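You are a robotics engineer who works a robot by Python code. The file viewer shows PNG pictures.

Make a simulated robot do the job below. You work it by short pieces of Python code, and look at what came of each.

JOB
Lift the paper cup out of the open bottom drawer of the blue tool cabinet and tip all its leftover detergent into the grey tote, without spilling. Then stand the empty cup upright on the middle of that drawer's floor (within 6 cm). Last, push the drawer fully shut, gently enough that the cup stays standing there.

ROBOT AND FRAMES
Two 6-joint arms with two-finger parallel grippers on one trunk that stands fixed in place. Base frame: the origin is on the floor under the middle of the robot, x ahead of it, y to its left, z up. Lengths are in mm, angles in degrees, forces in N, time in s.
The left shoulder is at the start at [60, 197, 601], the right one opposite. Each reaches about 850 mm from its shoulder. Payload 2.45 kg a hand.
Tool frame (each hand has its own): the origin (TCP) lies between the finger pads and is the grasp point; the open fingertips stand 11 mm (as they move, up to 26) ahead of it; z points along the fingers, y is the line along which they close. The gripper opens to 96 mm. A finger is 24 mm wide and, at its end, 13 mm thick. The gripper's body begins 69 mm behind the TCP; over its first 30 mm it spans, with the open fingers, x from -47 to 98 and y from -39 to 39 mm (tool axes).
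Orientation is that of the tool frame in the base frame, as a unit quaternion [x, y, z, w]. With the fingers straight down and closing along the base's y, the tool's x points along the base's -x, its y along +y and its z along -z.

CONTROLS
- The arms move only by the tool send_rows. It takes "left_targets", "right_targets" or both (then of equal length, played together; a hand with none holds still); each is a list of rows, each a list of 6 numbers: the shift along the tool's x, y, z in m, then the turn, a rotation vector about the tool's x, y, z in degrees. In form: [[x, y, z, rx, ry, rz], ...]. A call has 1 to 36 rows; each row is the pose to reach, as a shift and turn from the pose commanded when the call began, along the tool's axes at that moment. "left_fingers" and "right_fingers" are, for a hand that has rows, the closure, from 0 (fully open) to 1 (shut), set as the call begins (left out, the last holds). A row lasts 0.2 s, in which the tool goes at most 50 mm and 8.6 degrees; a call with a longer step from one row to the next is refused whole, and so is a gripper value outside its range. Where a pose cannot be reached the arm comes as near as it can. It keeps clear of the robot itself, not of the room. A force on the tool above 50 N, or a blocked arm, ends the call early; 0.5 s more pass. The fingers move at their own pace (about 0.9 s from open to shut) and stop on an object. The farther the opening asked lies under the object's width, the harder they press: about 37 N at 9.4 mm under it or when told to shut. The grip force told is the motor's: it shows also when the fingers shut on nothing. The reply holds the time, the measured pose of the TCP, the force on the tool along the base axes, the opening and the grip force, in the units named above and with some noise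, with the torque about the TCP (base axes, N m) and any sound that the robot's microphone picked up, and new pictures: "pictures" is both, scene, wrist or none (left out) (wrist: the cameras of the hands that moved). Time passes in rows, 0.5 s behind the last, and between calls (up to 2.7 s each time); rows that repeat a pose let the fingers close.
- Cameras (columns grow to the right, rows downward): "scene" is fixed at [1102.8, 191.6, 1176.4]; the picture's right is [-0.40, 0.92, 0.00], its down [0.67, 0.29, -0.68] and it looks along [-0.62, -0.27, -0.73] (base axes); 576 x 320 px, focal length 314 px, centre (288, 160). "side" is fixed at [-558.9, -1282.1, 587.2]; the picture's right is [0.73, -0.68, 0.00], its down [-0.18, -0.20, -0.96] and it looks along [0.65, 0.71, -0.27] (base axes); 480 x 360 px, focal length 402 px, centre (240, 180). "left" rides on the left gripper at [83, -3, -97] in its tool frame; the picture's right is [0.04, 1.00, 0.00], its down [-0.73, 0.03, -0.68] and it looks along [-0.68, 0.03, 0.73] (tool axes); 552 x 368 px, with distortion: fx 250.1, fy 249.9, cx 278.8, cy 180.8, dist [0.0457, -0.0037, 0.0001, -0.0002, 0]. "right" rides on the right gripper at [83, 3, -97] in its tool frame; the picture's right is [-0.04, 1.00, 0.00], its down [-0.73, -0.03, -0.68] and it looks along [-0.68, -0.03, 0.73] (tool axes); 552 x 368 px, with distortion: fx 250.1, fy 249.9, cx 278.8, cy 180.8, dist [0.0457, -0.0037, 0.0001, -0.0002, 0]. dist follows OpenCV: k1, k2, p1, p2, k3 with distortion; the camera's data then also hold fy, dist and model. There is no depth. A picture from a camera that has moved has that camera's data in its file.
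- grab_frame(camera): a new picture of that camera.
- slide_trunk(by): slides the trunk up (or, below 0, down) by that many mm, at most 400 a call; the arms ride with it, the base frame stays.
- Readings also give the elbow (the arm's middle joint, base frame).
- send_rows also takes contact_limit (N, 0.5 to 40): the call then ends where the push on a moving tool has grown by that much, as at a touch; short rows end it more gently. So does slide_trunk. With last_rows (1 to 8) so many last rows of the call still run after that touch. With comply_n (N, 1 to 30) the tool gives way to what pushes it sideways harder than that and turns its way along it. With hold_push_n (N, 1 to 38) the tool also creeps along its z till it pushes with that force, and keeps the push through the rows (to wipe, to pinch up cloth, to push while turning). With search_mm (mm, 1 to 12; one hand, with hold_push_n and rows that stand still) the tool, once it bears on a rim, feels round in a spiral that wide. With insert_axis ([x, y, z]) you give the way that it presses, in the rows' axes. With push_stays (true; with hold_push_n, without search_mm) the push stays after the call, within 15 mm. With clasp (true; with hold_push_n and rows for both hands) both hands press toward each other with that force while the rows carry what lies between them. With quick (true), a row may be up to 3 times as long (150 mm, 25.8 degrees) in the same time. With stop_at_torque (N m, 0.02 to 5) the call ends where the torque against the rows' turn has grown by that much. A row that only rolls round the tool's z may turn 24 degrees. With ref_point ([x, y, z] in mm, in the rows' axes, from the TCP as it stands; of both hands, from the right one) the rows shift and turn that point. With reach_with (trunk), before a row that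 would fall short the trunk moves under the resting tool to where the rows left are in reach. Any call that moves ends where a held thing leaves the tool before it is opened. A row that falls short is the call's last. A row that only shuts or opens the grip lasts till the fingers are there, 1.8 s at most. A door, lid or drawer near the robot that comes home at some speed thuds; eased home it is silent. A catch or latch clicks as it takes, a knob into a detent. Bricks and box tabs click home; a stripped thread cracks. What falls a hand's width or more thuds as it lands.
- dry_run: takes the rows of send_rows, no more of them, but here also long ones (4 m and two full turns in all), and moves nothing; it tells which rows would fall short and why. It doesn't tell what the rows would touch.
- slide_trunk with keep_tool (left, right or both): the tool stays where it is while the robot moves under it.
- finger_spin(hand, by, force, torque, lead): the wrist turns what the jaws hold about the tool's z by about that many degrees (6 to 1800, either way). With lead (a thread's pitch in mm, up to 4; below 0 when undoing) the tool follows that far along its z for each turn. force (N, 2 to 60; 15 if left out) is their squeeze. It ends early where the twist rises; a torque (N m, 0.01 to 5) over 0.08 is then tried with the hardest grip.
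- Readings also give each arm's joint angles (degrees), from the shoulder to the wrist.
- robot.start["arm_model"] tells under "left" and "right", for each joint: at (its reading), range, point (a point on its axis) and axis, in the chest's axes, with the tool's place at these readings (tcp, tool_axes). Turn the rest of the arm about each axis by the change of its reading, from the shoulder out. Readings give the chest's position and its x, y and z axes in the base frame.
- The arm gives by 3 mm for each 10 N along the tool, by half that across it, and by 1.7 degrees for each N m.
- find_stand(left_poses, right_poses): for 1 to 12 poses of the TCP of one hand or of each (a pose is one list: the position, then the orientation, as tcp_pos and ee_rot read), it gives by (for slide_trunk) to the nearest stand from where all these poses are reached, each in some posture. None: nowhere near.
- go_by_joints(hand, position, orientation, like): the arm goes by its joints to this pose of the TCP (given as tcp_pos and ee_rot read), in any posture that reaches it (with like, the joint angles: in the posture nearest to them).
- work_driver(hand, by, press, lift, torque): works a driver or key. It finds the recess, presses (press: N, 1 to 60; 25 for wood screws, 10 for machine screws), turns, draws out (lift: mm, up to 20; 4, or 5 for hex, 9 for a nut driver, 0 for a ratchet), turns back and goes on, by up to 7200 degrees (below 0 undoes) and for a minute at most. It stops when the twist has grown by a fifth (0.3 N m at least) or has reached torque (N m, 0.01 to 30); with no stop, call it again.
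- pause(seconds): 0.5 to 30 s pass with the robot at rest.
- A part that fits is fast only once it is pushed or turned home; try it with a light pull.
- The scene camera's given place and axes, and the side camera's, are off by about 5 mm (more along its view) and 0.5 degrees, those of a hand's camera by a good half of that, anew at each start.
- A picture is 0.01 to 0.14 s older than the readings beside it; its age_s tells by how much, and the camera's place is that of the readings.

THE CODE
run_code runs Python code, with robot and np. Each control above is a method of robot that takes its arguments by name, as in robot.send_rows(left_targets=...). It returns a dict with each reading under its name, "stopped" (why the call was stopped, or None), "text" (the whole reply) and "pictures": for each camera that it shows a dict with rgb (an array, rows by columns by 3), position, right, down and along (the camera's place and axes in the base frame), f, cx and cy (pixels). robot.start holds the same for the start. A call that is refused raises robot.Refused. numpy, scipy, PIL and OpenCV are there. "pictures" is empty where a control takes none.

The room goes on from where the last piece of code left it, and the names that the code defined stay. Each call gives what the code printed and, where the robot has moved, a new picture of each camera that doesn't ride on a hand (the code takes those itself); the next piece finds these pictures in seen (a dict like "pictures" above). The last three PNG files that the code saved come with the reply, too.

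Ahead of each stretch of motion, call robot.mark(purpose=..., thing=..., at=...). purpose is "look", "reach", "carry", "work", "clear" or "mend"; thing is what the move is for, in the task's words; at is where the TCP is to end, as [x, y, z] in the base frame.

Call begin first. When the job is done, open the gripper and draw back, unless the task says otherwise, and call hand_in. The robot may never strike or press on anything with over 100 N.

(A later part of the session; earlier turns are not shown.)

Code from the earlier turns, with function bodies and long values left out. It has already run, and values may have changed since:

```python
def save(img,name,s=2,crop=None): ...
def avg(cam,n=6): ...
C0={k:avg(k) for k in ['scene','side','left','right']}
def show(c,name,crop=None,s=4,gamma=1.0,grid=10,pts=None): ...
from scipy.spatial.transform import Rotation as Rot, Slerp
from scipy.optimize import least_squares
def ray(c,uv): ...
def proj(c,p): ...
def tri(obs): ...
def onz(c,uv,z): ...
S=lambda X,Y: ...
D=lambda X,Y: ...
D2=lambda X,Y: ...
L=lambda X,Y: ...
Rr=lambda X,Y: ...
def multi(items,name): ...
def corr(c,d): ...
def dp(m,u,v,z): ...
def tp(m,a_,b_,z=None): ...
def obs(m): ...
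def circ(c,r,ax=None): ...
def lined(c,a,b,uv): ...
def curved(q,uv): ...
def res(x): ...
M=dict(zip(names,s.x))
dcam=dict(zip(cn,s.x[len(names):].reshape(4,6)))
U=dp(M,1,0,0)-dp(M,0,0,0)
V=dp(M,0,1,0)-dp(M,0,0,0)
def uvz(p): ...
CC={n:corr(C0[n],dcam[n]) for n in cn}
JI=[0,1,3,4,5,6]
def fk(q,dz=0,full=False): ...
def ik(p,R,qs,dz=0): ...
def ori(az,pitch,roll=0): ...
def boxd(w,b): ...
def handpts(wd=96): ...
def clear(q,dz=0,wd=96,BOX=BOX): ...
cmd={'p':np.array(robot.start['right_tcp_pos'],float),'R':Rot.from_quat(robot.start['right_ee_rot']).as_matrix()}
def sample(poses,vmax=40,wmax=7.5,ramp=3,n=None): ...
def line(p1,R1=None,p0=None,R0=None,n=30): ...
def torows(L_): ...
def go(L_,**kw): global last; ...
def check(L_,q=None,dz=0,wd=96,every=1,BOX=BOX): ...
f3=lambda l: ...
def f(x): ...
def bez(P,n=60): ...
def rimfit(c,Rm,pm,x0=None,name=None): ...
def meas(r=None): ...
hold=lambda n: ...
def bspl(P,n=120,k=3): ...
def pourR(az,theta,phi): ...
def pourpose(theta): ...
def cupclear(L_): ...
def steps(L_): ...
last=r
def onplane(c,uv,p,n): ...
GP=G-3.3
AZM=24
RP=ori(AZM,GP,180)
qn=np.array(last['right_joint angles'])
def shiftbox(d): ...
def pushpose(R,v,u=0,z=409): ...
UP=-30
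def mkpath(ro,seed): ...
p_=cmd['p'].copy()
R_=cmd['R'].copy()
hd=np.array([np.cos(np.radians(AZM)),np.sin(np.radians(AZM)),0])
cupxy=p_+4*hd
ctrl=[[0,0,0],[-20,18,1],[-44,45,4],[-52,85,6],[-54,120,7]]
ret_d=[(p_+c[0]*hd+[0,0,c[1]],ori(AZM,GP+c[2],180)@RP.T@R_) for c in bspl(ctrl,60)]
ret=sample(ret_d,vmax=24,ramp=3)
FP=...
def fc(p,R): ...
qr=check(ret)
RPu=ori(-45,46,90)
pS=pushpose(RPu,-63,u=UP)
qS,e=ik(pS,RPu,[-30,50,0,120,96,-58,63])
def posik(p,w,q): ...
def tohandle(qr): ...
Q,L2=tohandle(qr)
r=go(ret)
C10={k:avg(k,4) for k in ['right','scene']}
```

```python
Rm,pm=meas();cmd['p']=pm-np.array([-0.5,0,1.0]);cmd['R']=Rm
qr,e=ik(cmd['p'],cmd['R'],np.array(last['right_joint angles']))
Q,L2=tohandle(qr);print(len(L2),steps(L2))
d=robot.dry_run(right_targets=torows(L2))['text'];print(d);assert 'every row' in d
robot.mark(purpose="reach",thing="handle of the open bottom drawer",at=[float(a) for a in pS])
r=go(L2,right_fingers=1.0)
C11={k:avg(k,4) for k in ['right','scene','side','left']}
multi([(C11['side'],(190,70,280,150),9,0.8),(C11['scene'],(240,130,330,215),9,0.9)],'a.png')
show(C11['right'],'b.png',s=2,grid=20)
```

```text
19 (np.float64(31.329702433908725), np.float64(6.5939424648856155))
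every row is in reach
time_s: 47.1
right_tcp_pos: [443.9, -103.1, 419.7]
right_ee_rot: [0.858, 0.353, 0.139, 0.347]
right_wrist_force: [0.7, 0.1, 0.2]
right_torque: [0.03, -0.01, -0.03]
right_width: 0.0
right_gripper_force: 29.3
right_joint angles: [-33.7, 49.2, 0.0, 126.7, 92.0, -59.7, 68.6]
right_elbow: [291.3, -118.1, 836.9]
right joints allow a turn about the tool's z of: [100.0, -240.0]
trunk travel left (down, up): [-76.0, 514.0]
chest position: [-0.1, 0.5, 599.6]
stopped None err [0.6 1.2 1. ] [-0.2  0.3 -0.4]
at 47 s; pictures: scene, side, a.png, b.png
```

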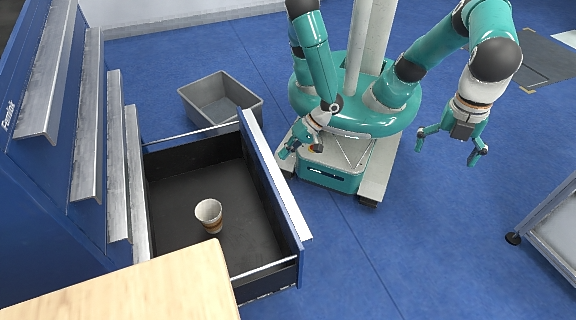

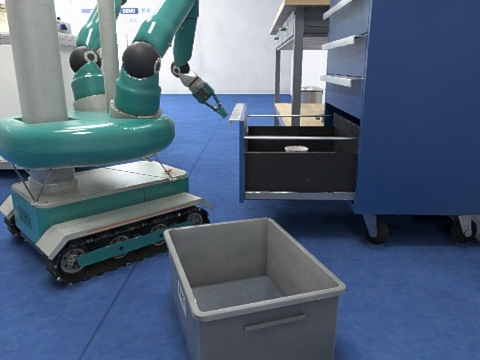

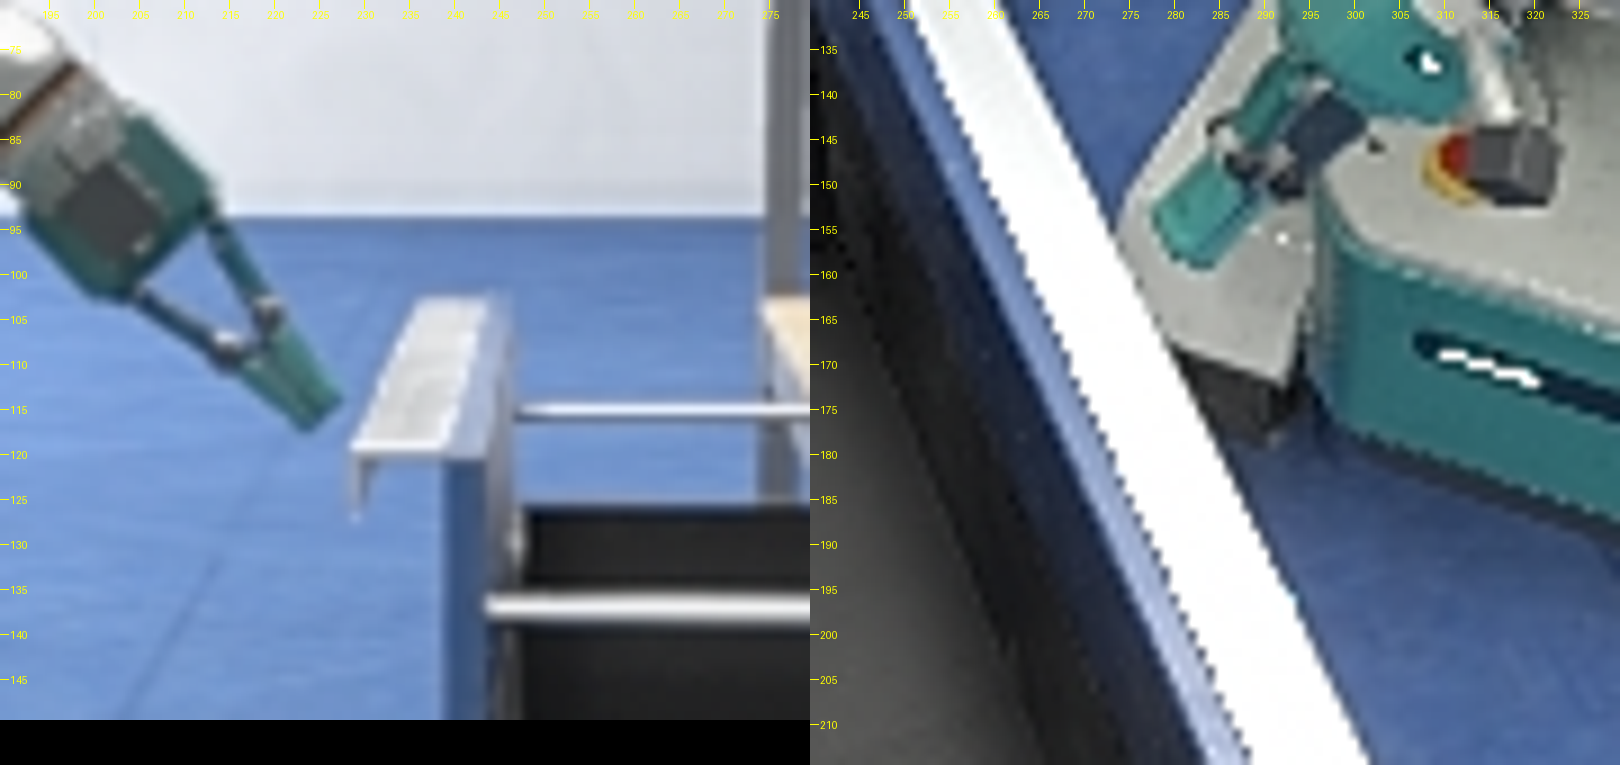

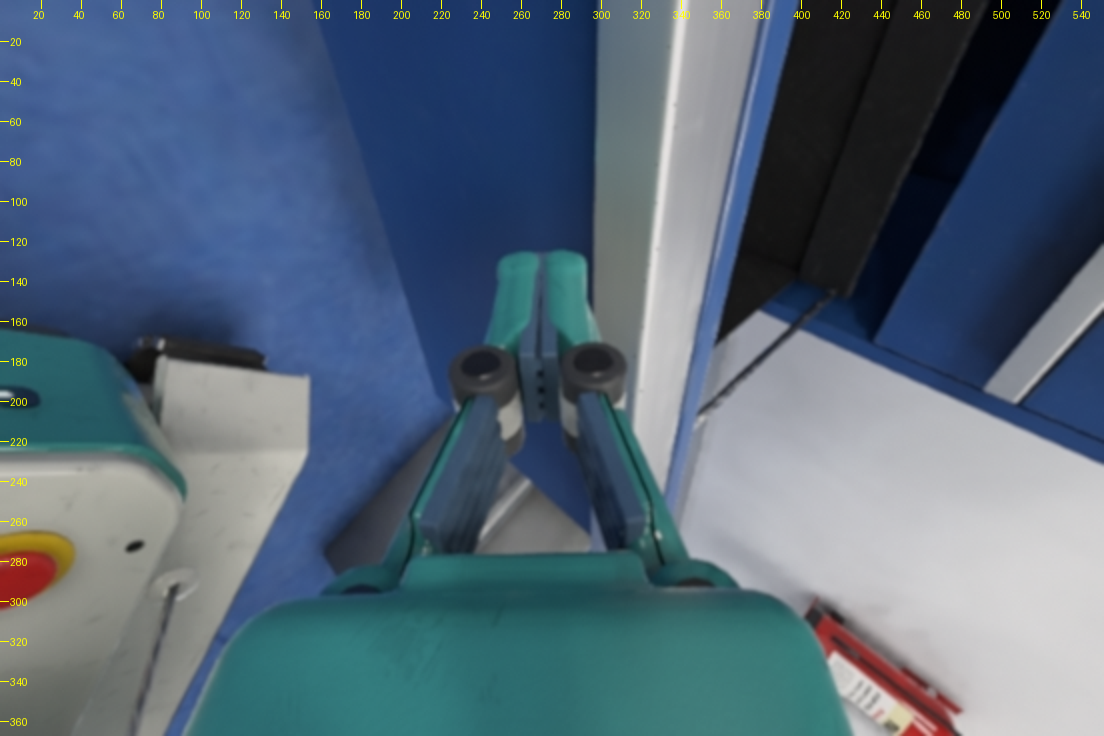

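```python
c11=corr(C11['right'],dcam['right']);Rm,pm=meas()
for nm,l in[('lip bottom',[(298,10),(296,130)]),('lip top',[(339,10),(326,130),(317,210)])]:
    print(nm,[uvz(onplane(c11,uv,dp(M,0,-48,0),V)) for uv in l])
print('tip',uvz(pm+Rm@[0,12,25]),uvz(pm+Rm@[0,-12,25]),uvz(onplane(CC['side'],(227.5,113.7),pm,U)))
print('lip top/bottom near end, side cam',[uvz(onplane(CC['side'],uv,dp(M,-291,0,0),U)) for uv in[(228.3,119),(228.6,127)]])
print('rail dir',[uvz(onz(CC['scene'],S(*a)[1],364.6)) for a in[(643,358),(165,477),(935,1027),(605,1147)]])
push=[(cmd['p']+V*d,cmd['R']) for d in np.linspace(15,395,20)]
qq=check(push,every=4,wd=0,BOX=shiftbox(375))
print(robot.dry_run(right_targets=torows(push))['text'])
```

```text
lip bottom [array([ 31., -48., 399.]), array([-34.4, -48. , 398.7])]
lip top [array([ 33. , -48. , 422.2]), array([-24.5, -48. , 422.3]), array([-97.2, -48. , 421.8])]
tip [-29.  -64.9 410. ] [-29.  -82.2 393.4] [-28.8 -67.8 408. ]
lip top/bottom near end, side cam [array([-291. ,  -48.4,  421.7]), array([-291. ,  -47.7,  396.2])]
rail dir [array([-296. ,    2.7,  364.6]), array([-293.3,  360.4,  364.6]), array([298.6,   0. , 364.6]), array([297.8, 184. , 364.6])]
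0 [-30.  -75.4 418.7] [-30.9  48.7 126.7  88.9 -59.3  68.4] 0.0 [(391, 'hand', 'handles'), (436, 'wrist', 'handles')]
4 [-30.    4.6 418.7] [-19.   46.7 121.3  81.6 -57.   59.9] 0.0 [(315, 'hand', 'handles'), (356, 'wrist', 'handles')]
8 [-30.   84.6 418.7] [ -9.2  46.6 112.2  78.2 -52.6  49.3] 0.0 [(242, 'hand', 'handles'), (276, 'wrist', 'handles')]
12 [-30.  164.6 418.7] [ -1.5  48.7  99.5  79.5 -47.1  36.7] 0.0 [(169, 'hand', 'cab'), (196, 'wrist', 'handles')]
16 [-30.  244.6 418.7] [  4.7  53.4  82.7  86.4 -41.9  20.2] 0.0 [(90, 'hand', 'cab'), (116, 'wrist', 'handles')]
19 [-30.  304.6 418.7] [  8.4  59.4  65.7  97.  -39.3   3.1] 0.0 [(32, 'hand', 'cab'), (57, 'wrist', 'handles')]
every row is in reach
at 47 s; pictures: scene, side
```

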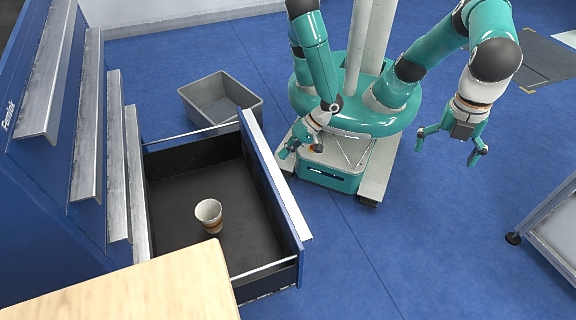

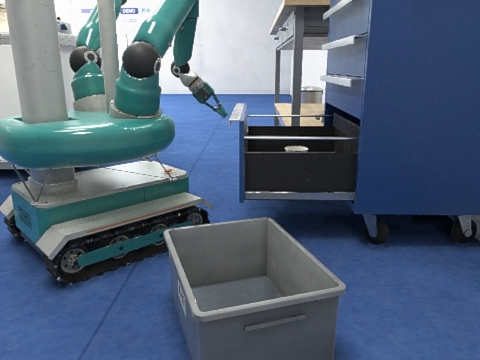

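```python
st=np.array([2,3.5,4,4,4,4,5,7,9,11,13]+[14]*18+[13,11.5,9.5,7.5,5.5,3.5,1.5]);print(len(st),st.sum())
pPush0=cmd['p'].copy()
robot.mark(purpose="work",thing="push the bottom drawer shut",at=[float(a) for a in pPush0+V*393])
r=go([(cmd['p']+V*d,cmd['R']) for d in np.cumsum(st)])
print(uvz(r['right_tcp_pos']),np.array(r['right_wrist_force'])@V)
C12={k:avg(k,4) for k in ['right','scene','side','left']}
multi([(C12['side'],(270,60,385,220),6,0.7),(C12['left'],(0,150,150,330),5,0.6)],'a.png')
show(C12['right'],'b.png',s=2,grid=20,gamma=0.7)
```

```text
36 370.5
time_s: 54.6
right_tcp_pos: [702.9, -364.5, 417.3]
right_ee_rot: [0.857, 0.355, 0.139, 0.346]
right_wrist_force: [-2.3, 5.0, 0.4]
right_torque: [0.04, 0.01, 0.08]
right_width: 0.0
right_gripper_force: 29.9
right_joint angles: [6.6, 56.2, 0.0, 74.0, 92.1, -40.6, 10.9]
right_elbow: [357.4, -284.5, 736.2]
right joints allow a turn about the tool's z of: [160.0, -180.0]
trunk travel left (down, up): [-76.0, 514.0]
chest position: [-0.1, 0.6, 599.6]
stopped None err [-2.1  2.1 -1.4] [-0.2  0.4 -0.2]
[-30.1 277.1 417.3] -5.163857013888816
at 55 s; pictures: scene, side, a.png, b.png
```

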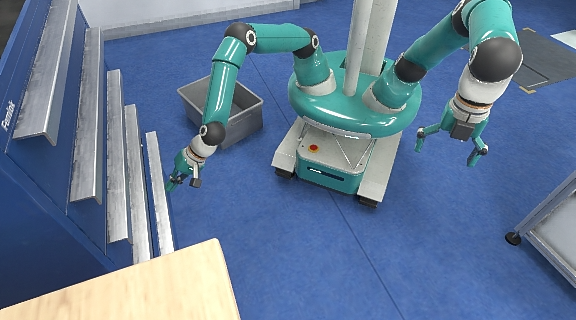

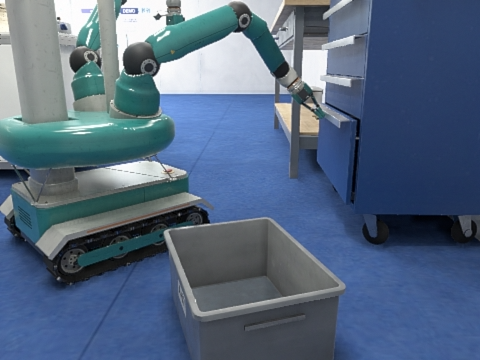

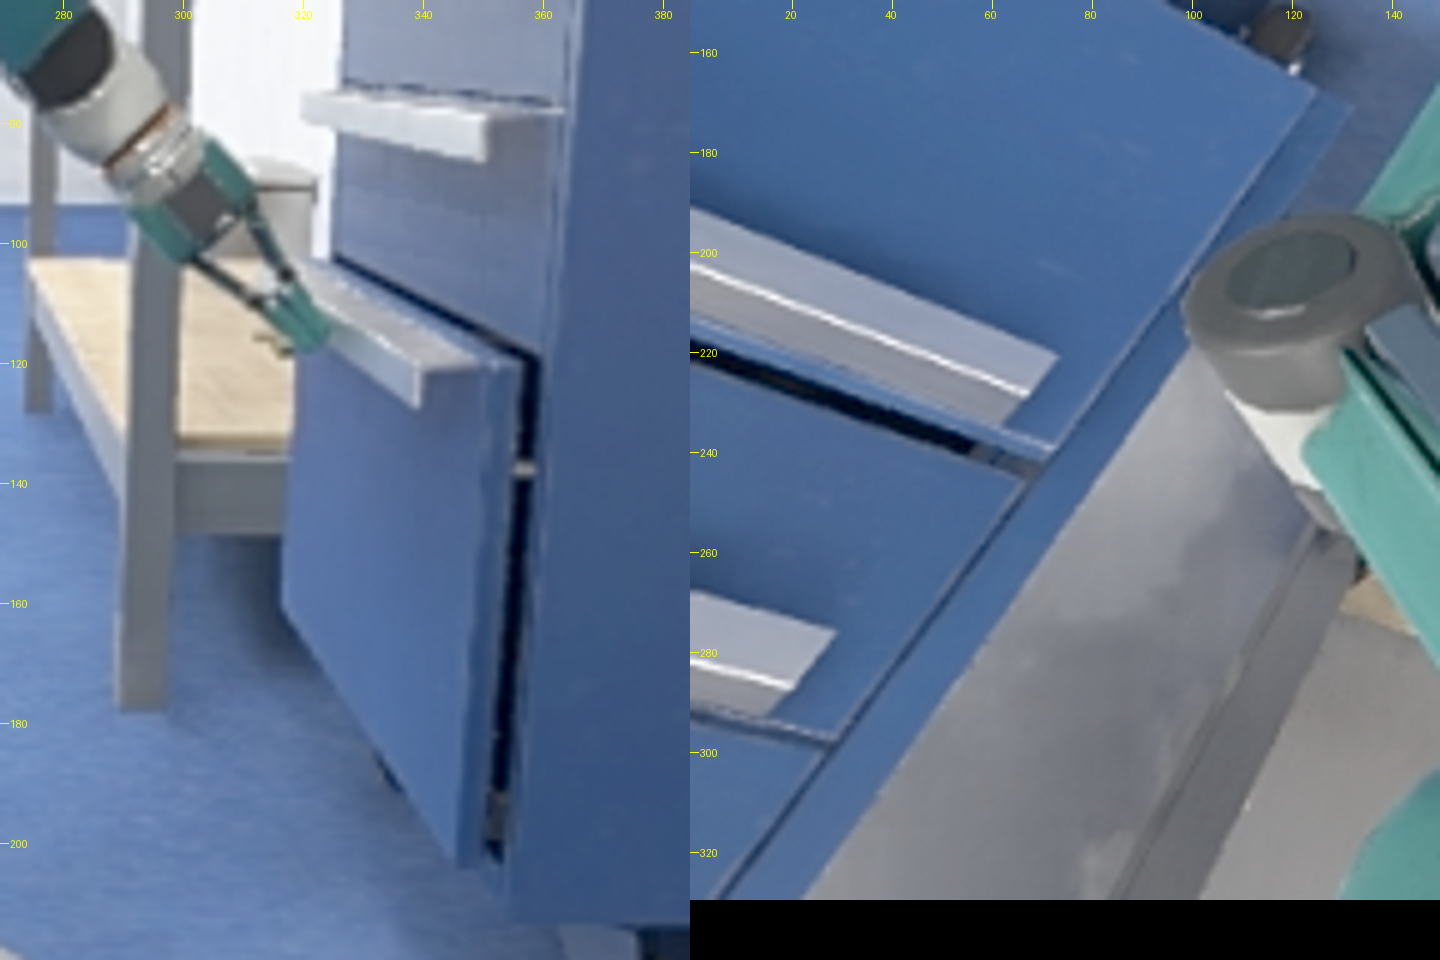

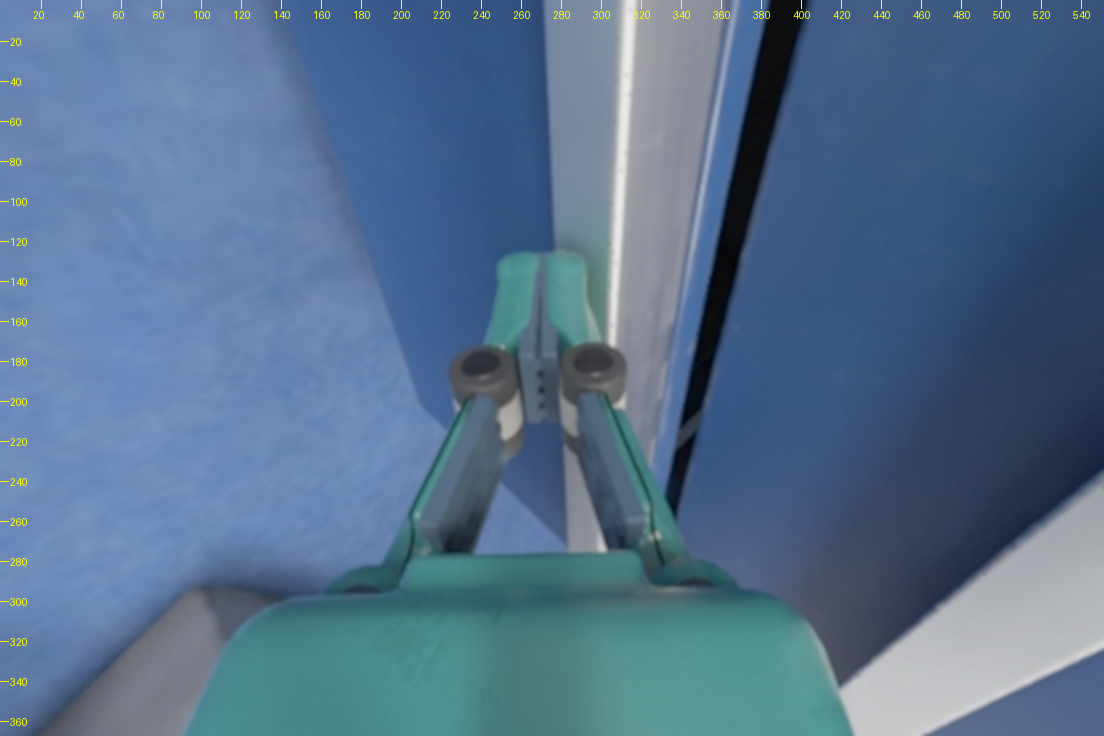

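```python
st=np.array([1.5,3,3.5,3.5,3.5,3,2.5,2,2]+[1.5]*9);ds=np.cumsum(st);print(ds)
r=go([(cmd['p']+V*d+[0,0,2.5*min(1,d/15)],cmd['R']) for d in ds],contact_limit=10)
print(uvz(r['right_tcp_pos']),np.array(r['right_wrist_force'])@V)
C13={k:avg(k,4) for k in ['right','scene','side','left']}
multi([(C13['side'],(270,60,385,220),6,0.7),(C13['left'],(0,150,150,330),5,0.6)],'a.png')
show(C13['right'],'b.png',s=2,grid=20,gamma=0.7)
```

```text
[ 1.5  4.5  8.  11.5 15.  18.  20.5 22.5 24.5 26.  27.5 29.  30.5 32.  33.5 35.  36.5 38. ]
time_s: 57.4
right_tcp_pos: [720.1, -384.5, 420.4]
right_ee_rot: [0.858, 0.354, 0.138, 0.345]
right_wrist_force: [-1.4, 1.1, 1.2]
right_torque: [0.0, 0.0, 0.0]
right_width: 0.0
right_gripper_force: 29.6
right_joint angles: [8.1, 58.8, 0.0, 66.3, 97.5, -40.1, 2.7]
right_elbow: [362.8, -288.0, 718.4]
right joints allow a turn about the tool's z of: [170.0, -170.0]
trunk travel left (down, up): [-76.0, 514.0]
chest position: [-0.1, 0.5, 599.6]
heard: click
stopped in row 12 (right hand): the force on the tool changed by as much as was asked; the commanded pose now lies on the row's line, as far along as the tool got
stopped stopped in row 12 (right hand): the force on the tool changed by as much as was asked; the commanded pose now lies on the row's line, as far along as the tool got err [0. 0. 0.] [0. 0. 0.]
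[-32.  303.4 420.4] -1.7675459700260574
at 57 s; pictures: scene, side, a.png, b.png
```

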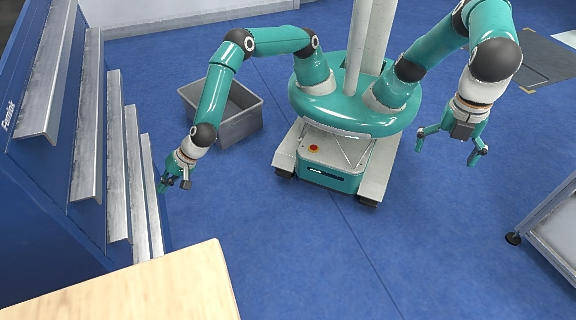

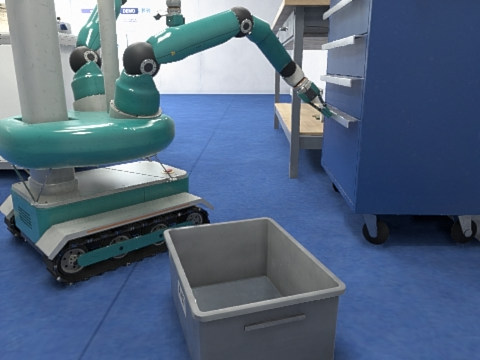

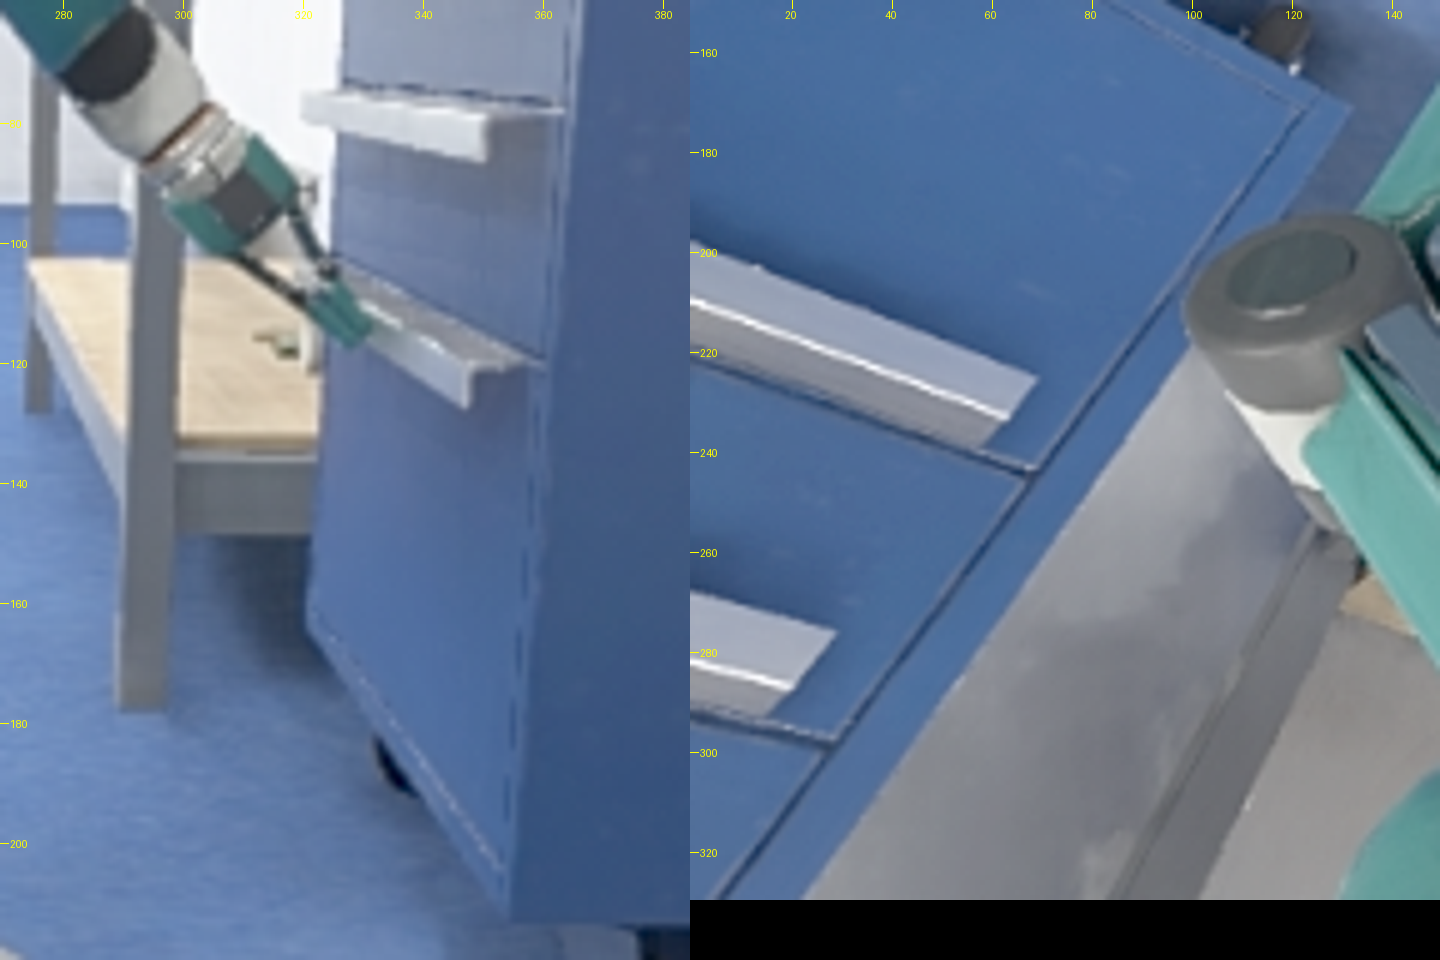

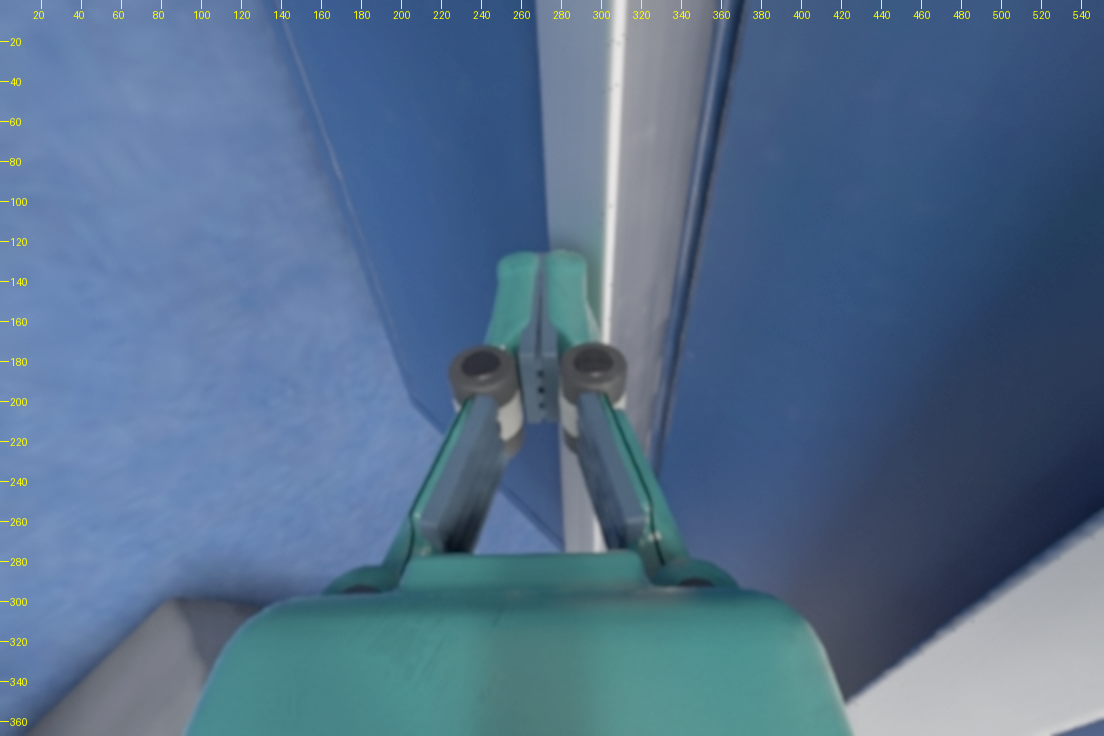

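```python
pE=cmd['p']-V*190+[0,0,90]
robot.mark(purpose="clear",thing="shut bottom drawer",at=[float(a) for a in pE])
r=go(sample(line(cmd['p']-V*57+[0,0,27]),vmax=30,ramp=2))
r=go(sample(line(pE),vmax=34,ramp=2),right_fingers=0.0)
C14={k:avg(k,6) for k in ['right','scene','side','left']}
multi([(C14['side'],(270,60,385,220),6,0.7),(C14['left'],(0,150,150,330),5,0.6)],'a.png')
print('bottom handle corner',uvz(onplane(CC['left'],(63.5,233),dp(M,291,0,0),U)),'next handle',uvz(onplane(CC['left'],L(107,1238)[1],dp(M,291,0,0),U)))
df=lambda k:np.clip(np.abs(C14[k]['rgb'].astype(int)-C0[k]['rgb'])*5,0,255).astype(np.uint8)
multi([(df('side'),None,2,1),(df('scene'),(60,0,420,320),2,1)],'b.png')
show(C14['side'],'c.png',s=3,grid=0)
```

```text
time_s: 58.9
right_tcp_pos: [678.8, -342.6, 445.5]
right_ee_rot: [0.858, 0.352, 0.142, 0.346]
right_wrist_force: [-0.4, -0.3, -0.5]
right_torque: [-0.04, -0.02, -0.01]
right_width: 0.0
right_gripper_force: 29.9
right_joint angles: [3.6, 50.0, 0.0, 83.2, 90.4, -42.7, 16.0]
right_elbow: [336.9, -279.9, 772.3]
right joints allow a turn about the tool's z of: [150.0, -180.0]
trunk travel left (down, up): [-76.0, 514.0]
chest position: [0.0, 0.5, 599.6]
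stopped None err [-1.   1.6 -1.9] [ 0.1 -0.5 -0.1]
time_s: 60.6
right_tcp_pos: [584.8, -250.2, 508.2]
right_ee_rot: [0.858, 0.351, 0.141, 0.348]
right_wrist_force: [0.1, 0.6, -0.2]
right_torque: [-0.01, 0.03, 0.04]
right_width: 96.1
right_gripper_force: 0.0
right_joint angles: [-10.6, 35.7, 0.0, 107.3, 91.9, -52.3, 29.7]
right_elbow: [278.2, -243.6, 850.6]
right joints allow a turn about the tool's z of: [140.0, -200.0]
trunk travel left (down, up): [-76.0, 514.0]
chest position: [0.0, 0.5, 599.6]
stopped None err [-1.1 -0.2 -2.2] [-0.1 -0.5 -0.2]
bottom handle corner [291.  330.8 416.1] next handle [291.  308.3 550.6]
at 61 s; pictures: scene, side, a.png, b.png, c.png
```

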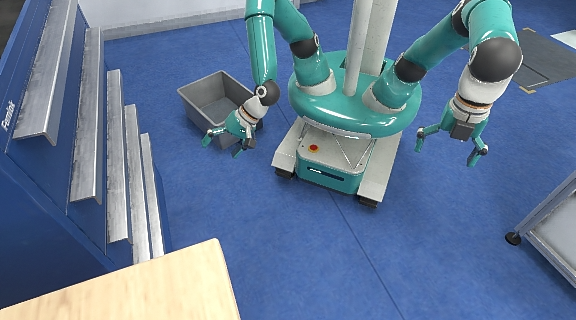

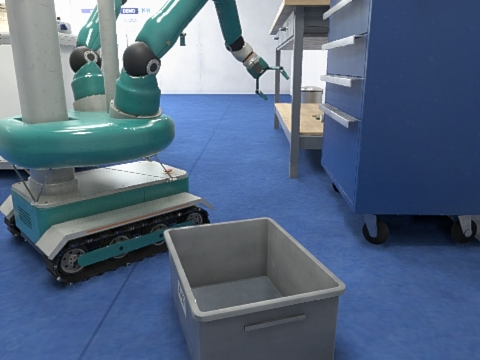

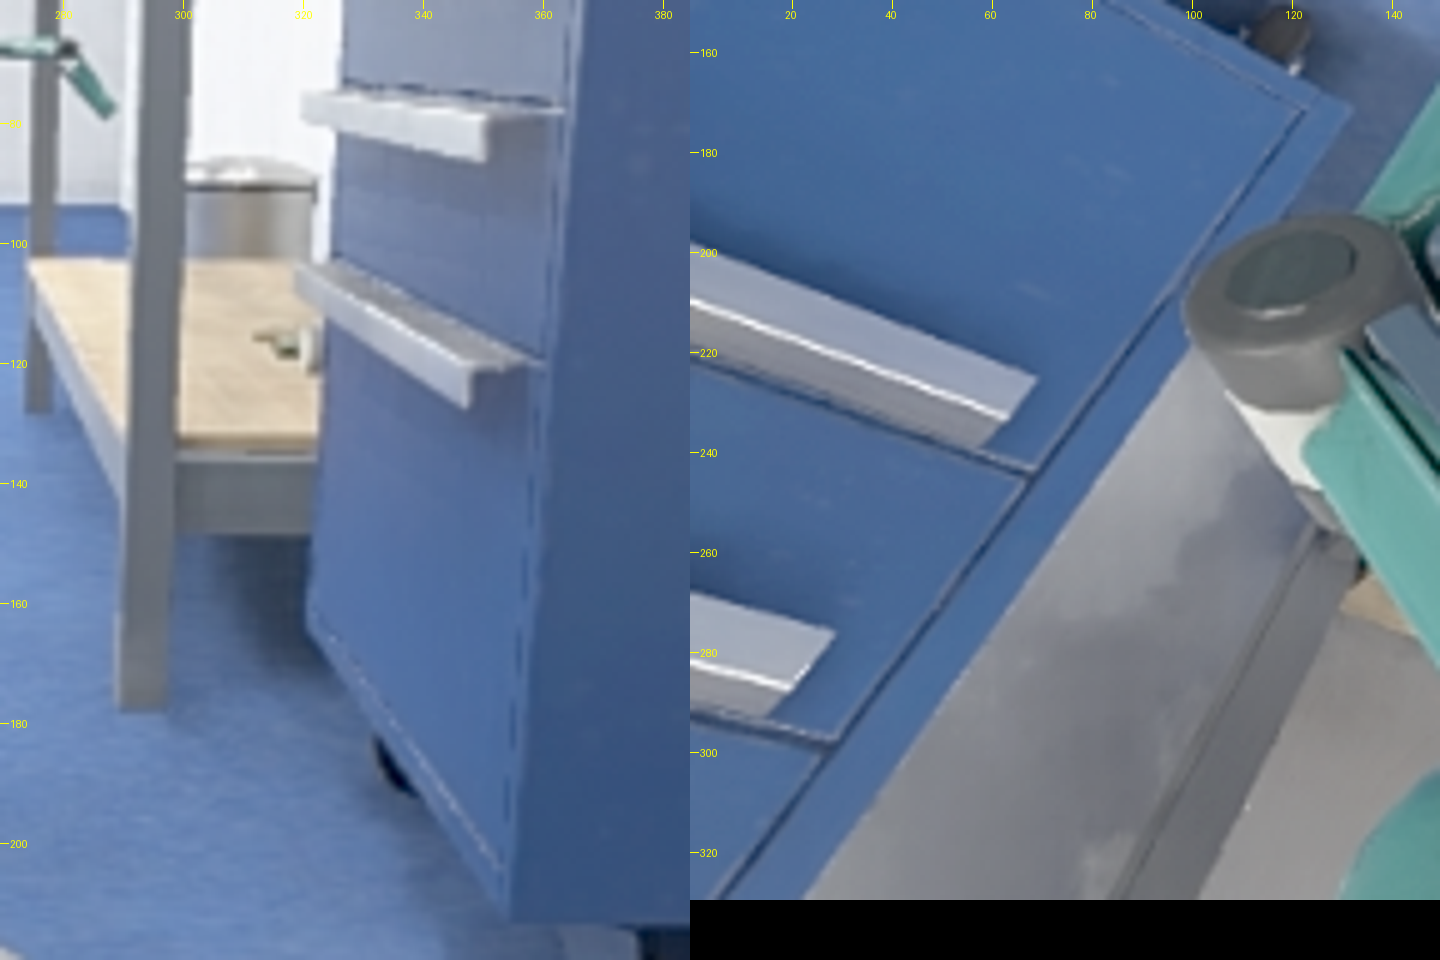

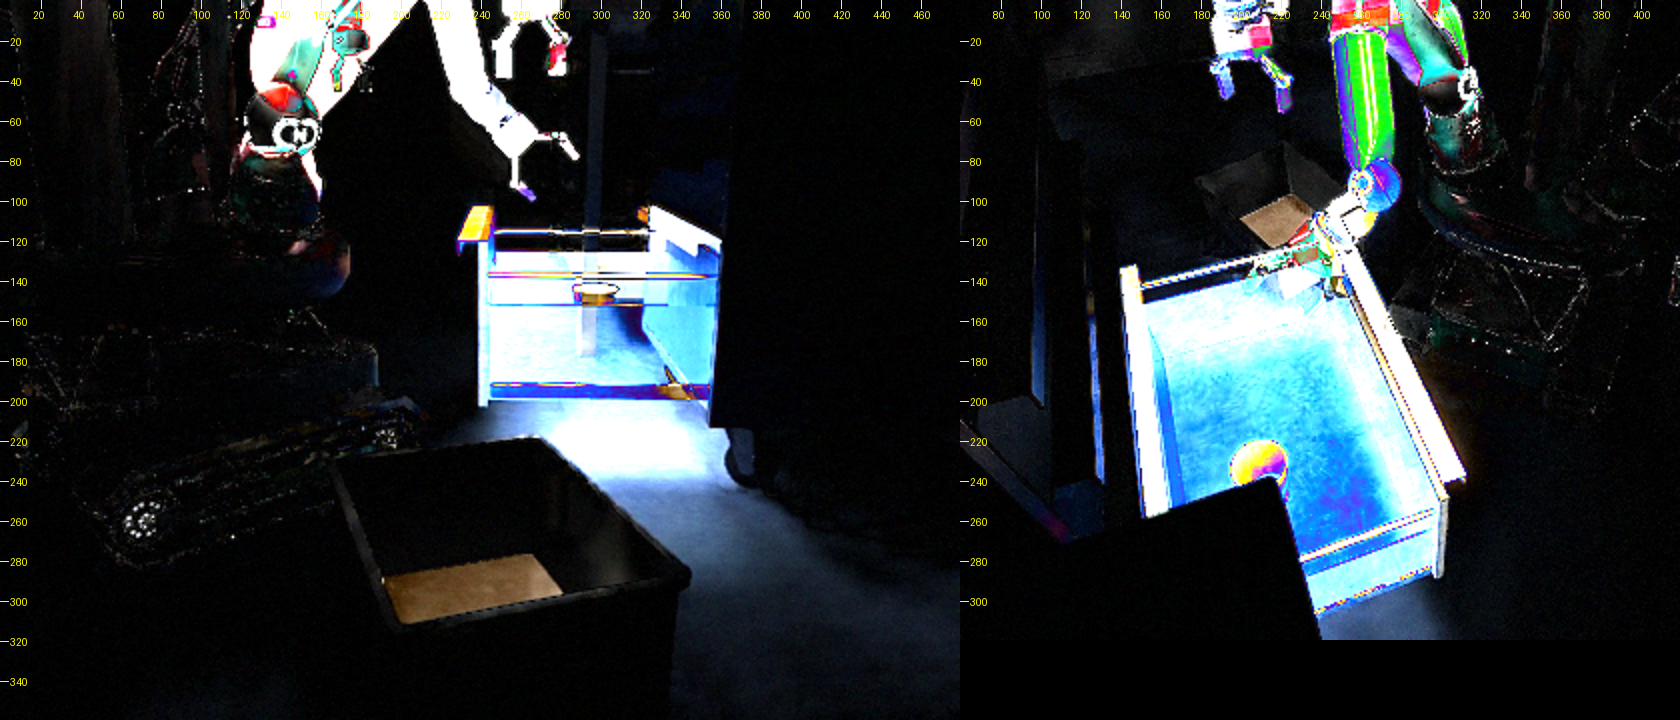

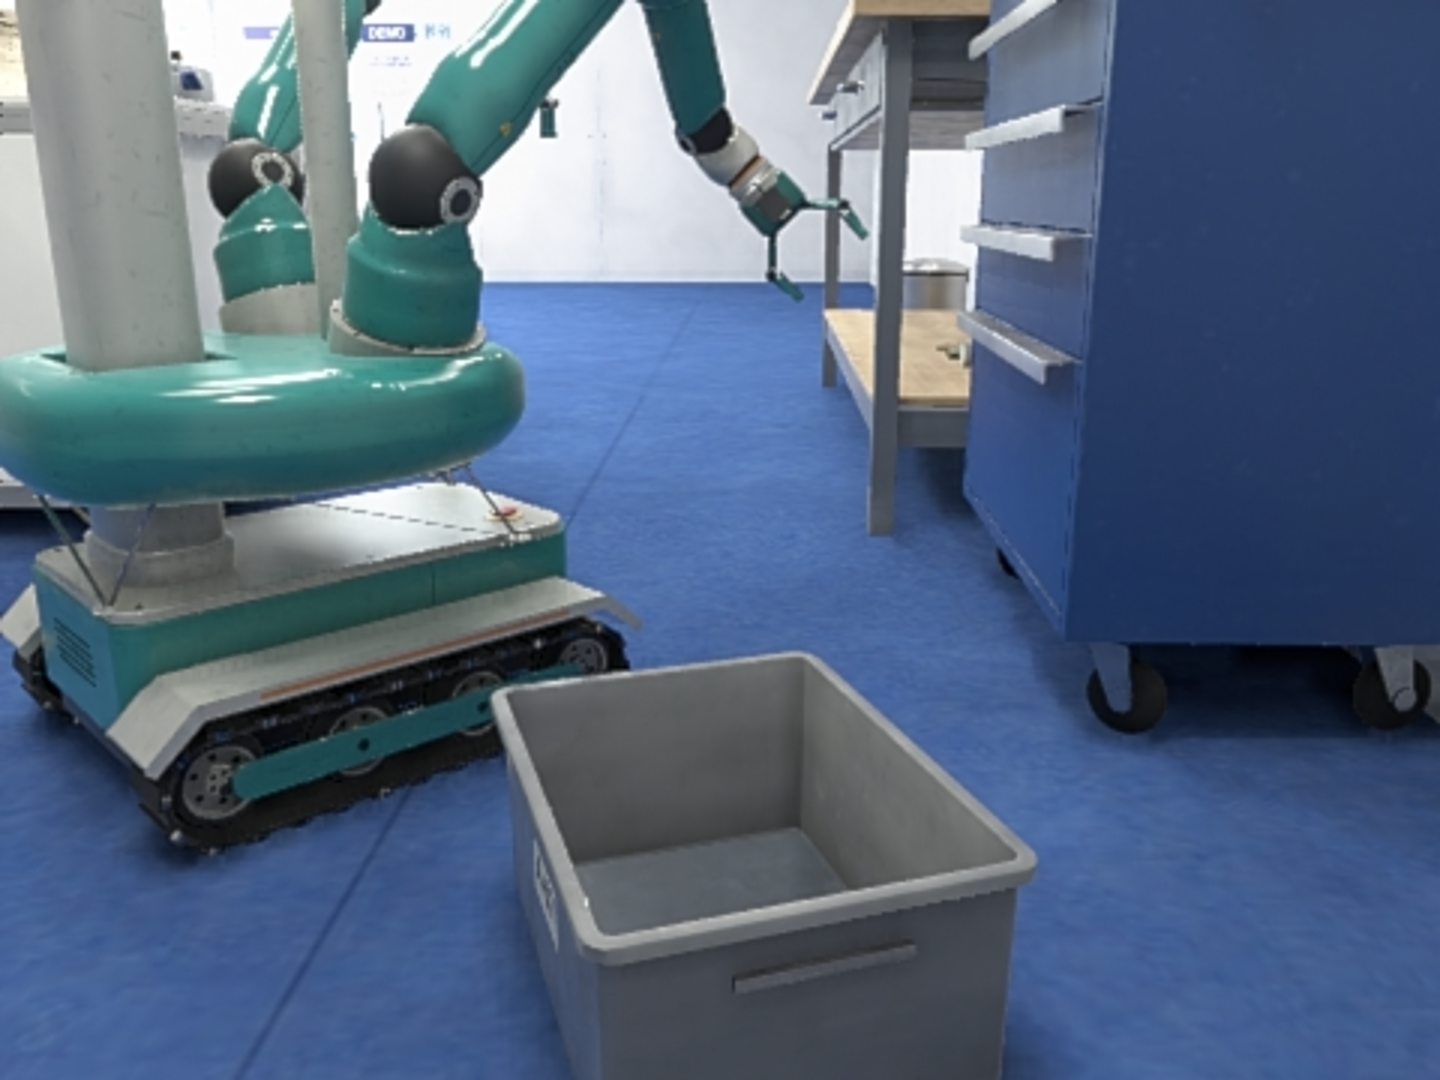

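```python
print('left cam',uvz(onz(CC['left'],(63.5,233),421)),uvz(onz(CC['left'],(20.9,287.1),544.5)))
print('side cam',uvz(onplane(CC['side'],(270+471/6-.5,60+372/6-.5),dp(M,-291,0,0),U)),uvz(onplane(CC['side'],(270+487/6-.5,60+114/6-.5),dp(M,-291,0,0),U)))
```

```text
left cam [290.7 321.2 421. ] [291.6 326.5 544.5]
side cam [-291.   329.2  414.1] [-291.   328.2  545.5]
at 61 s; pictures: none, as the robot has not moved
```

Request:
hand_in()

```text
Handed in.
```

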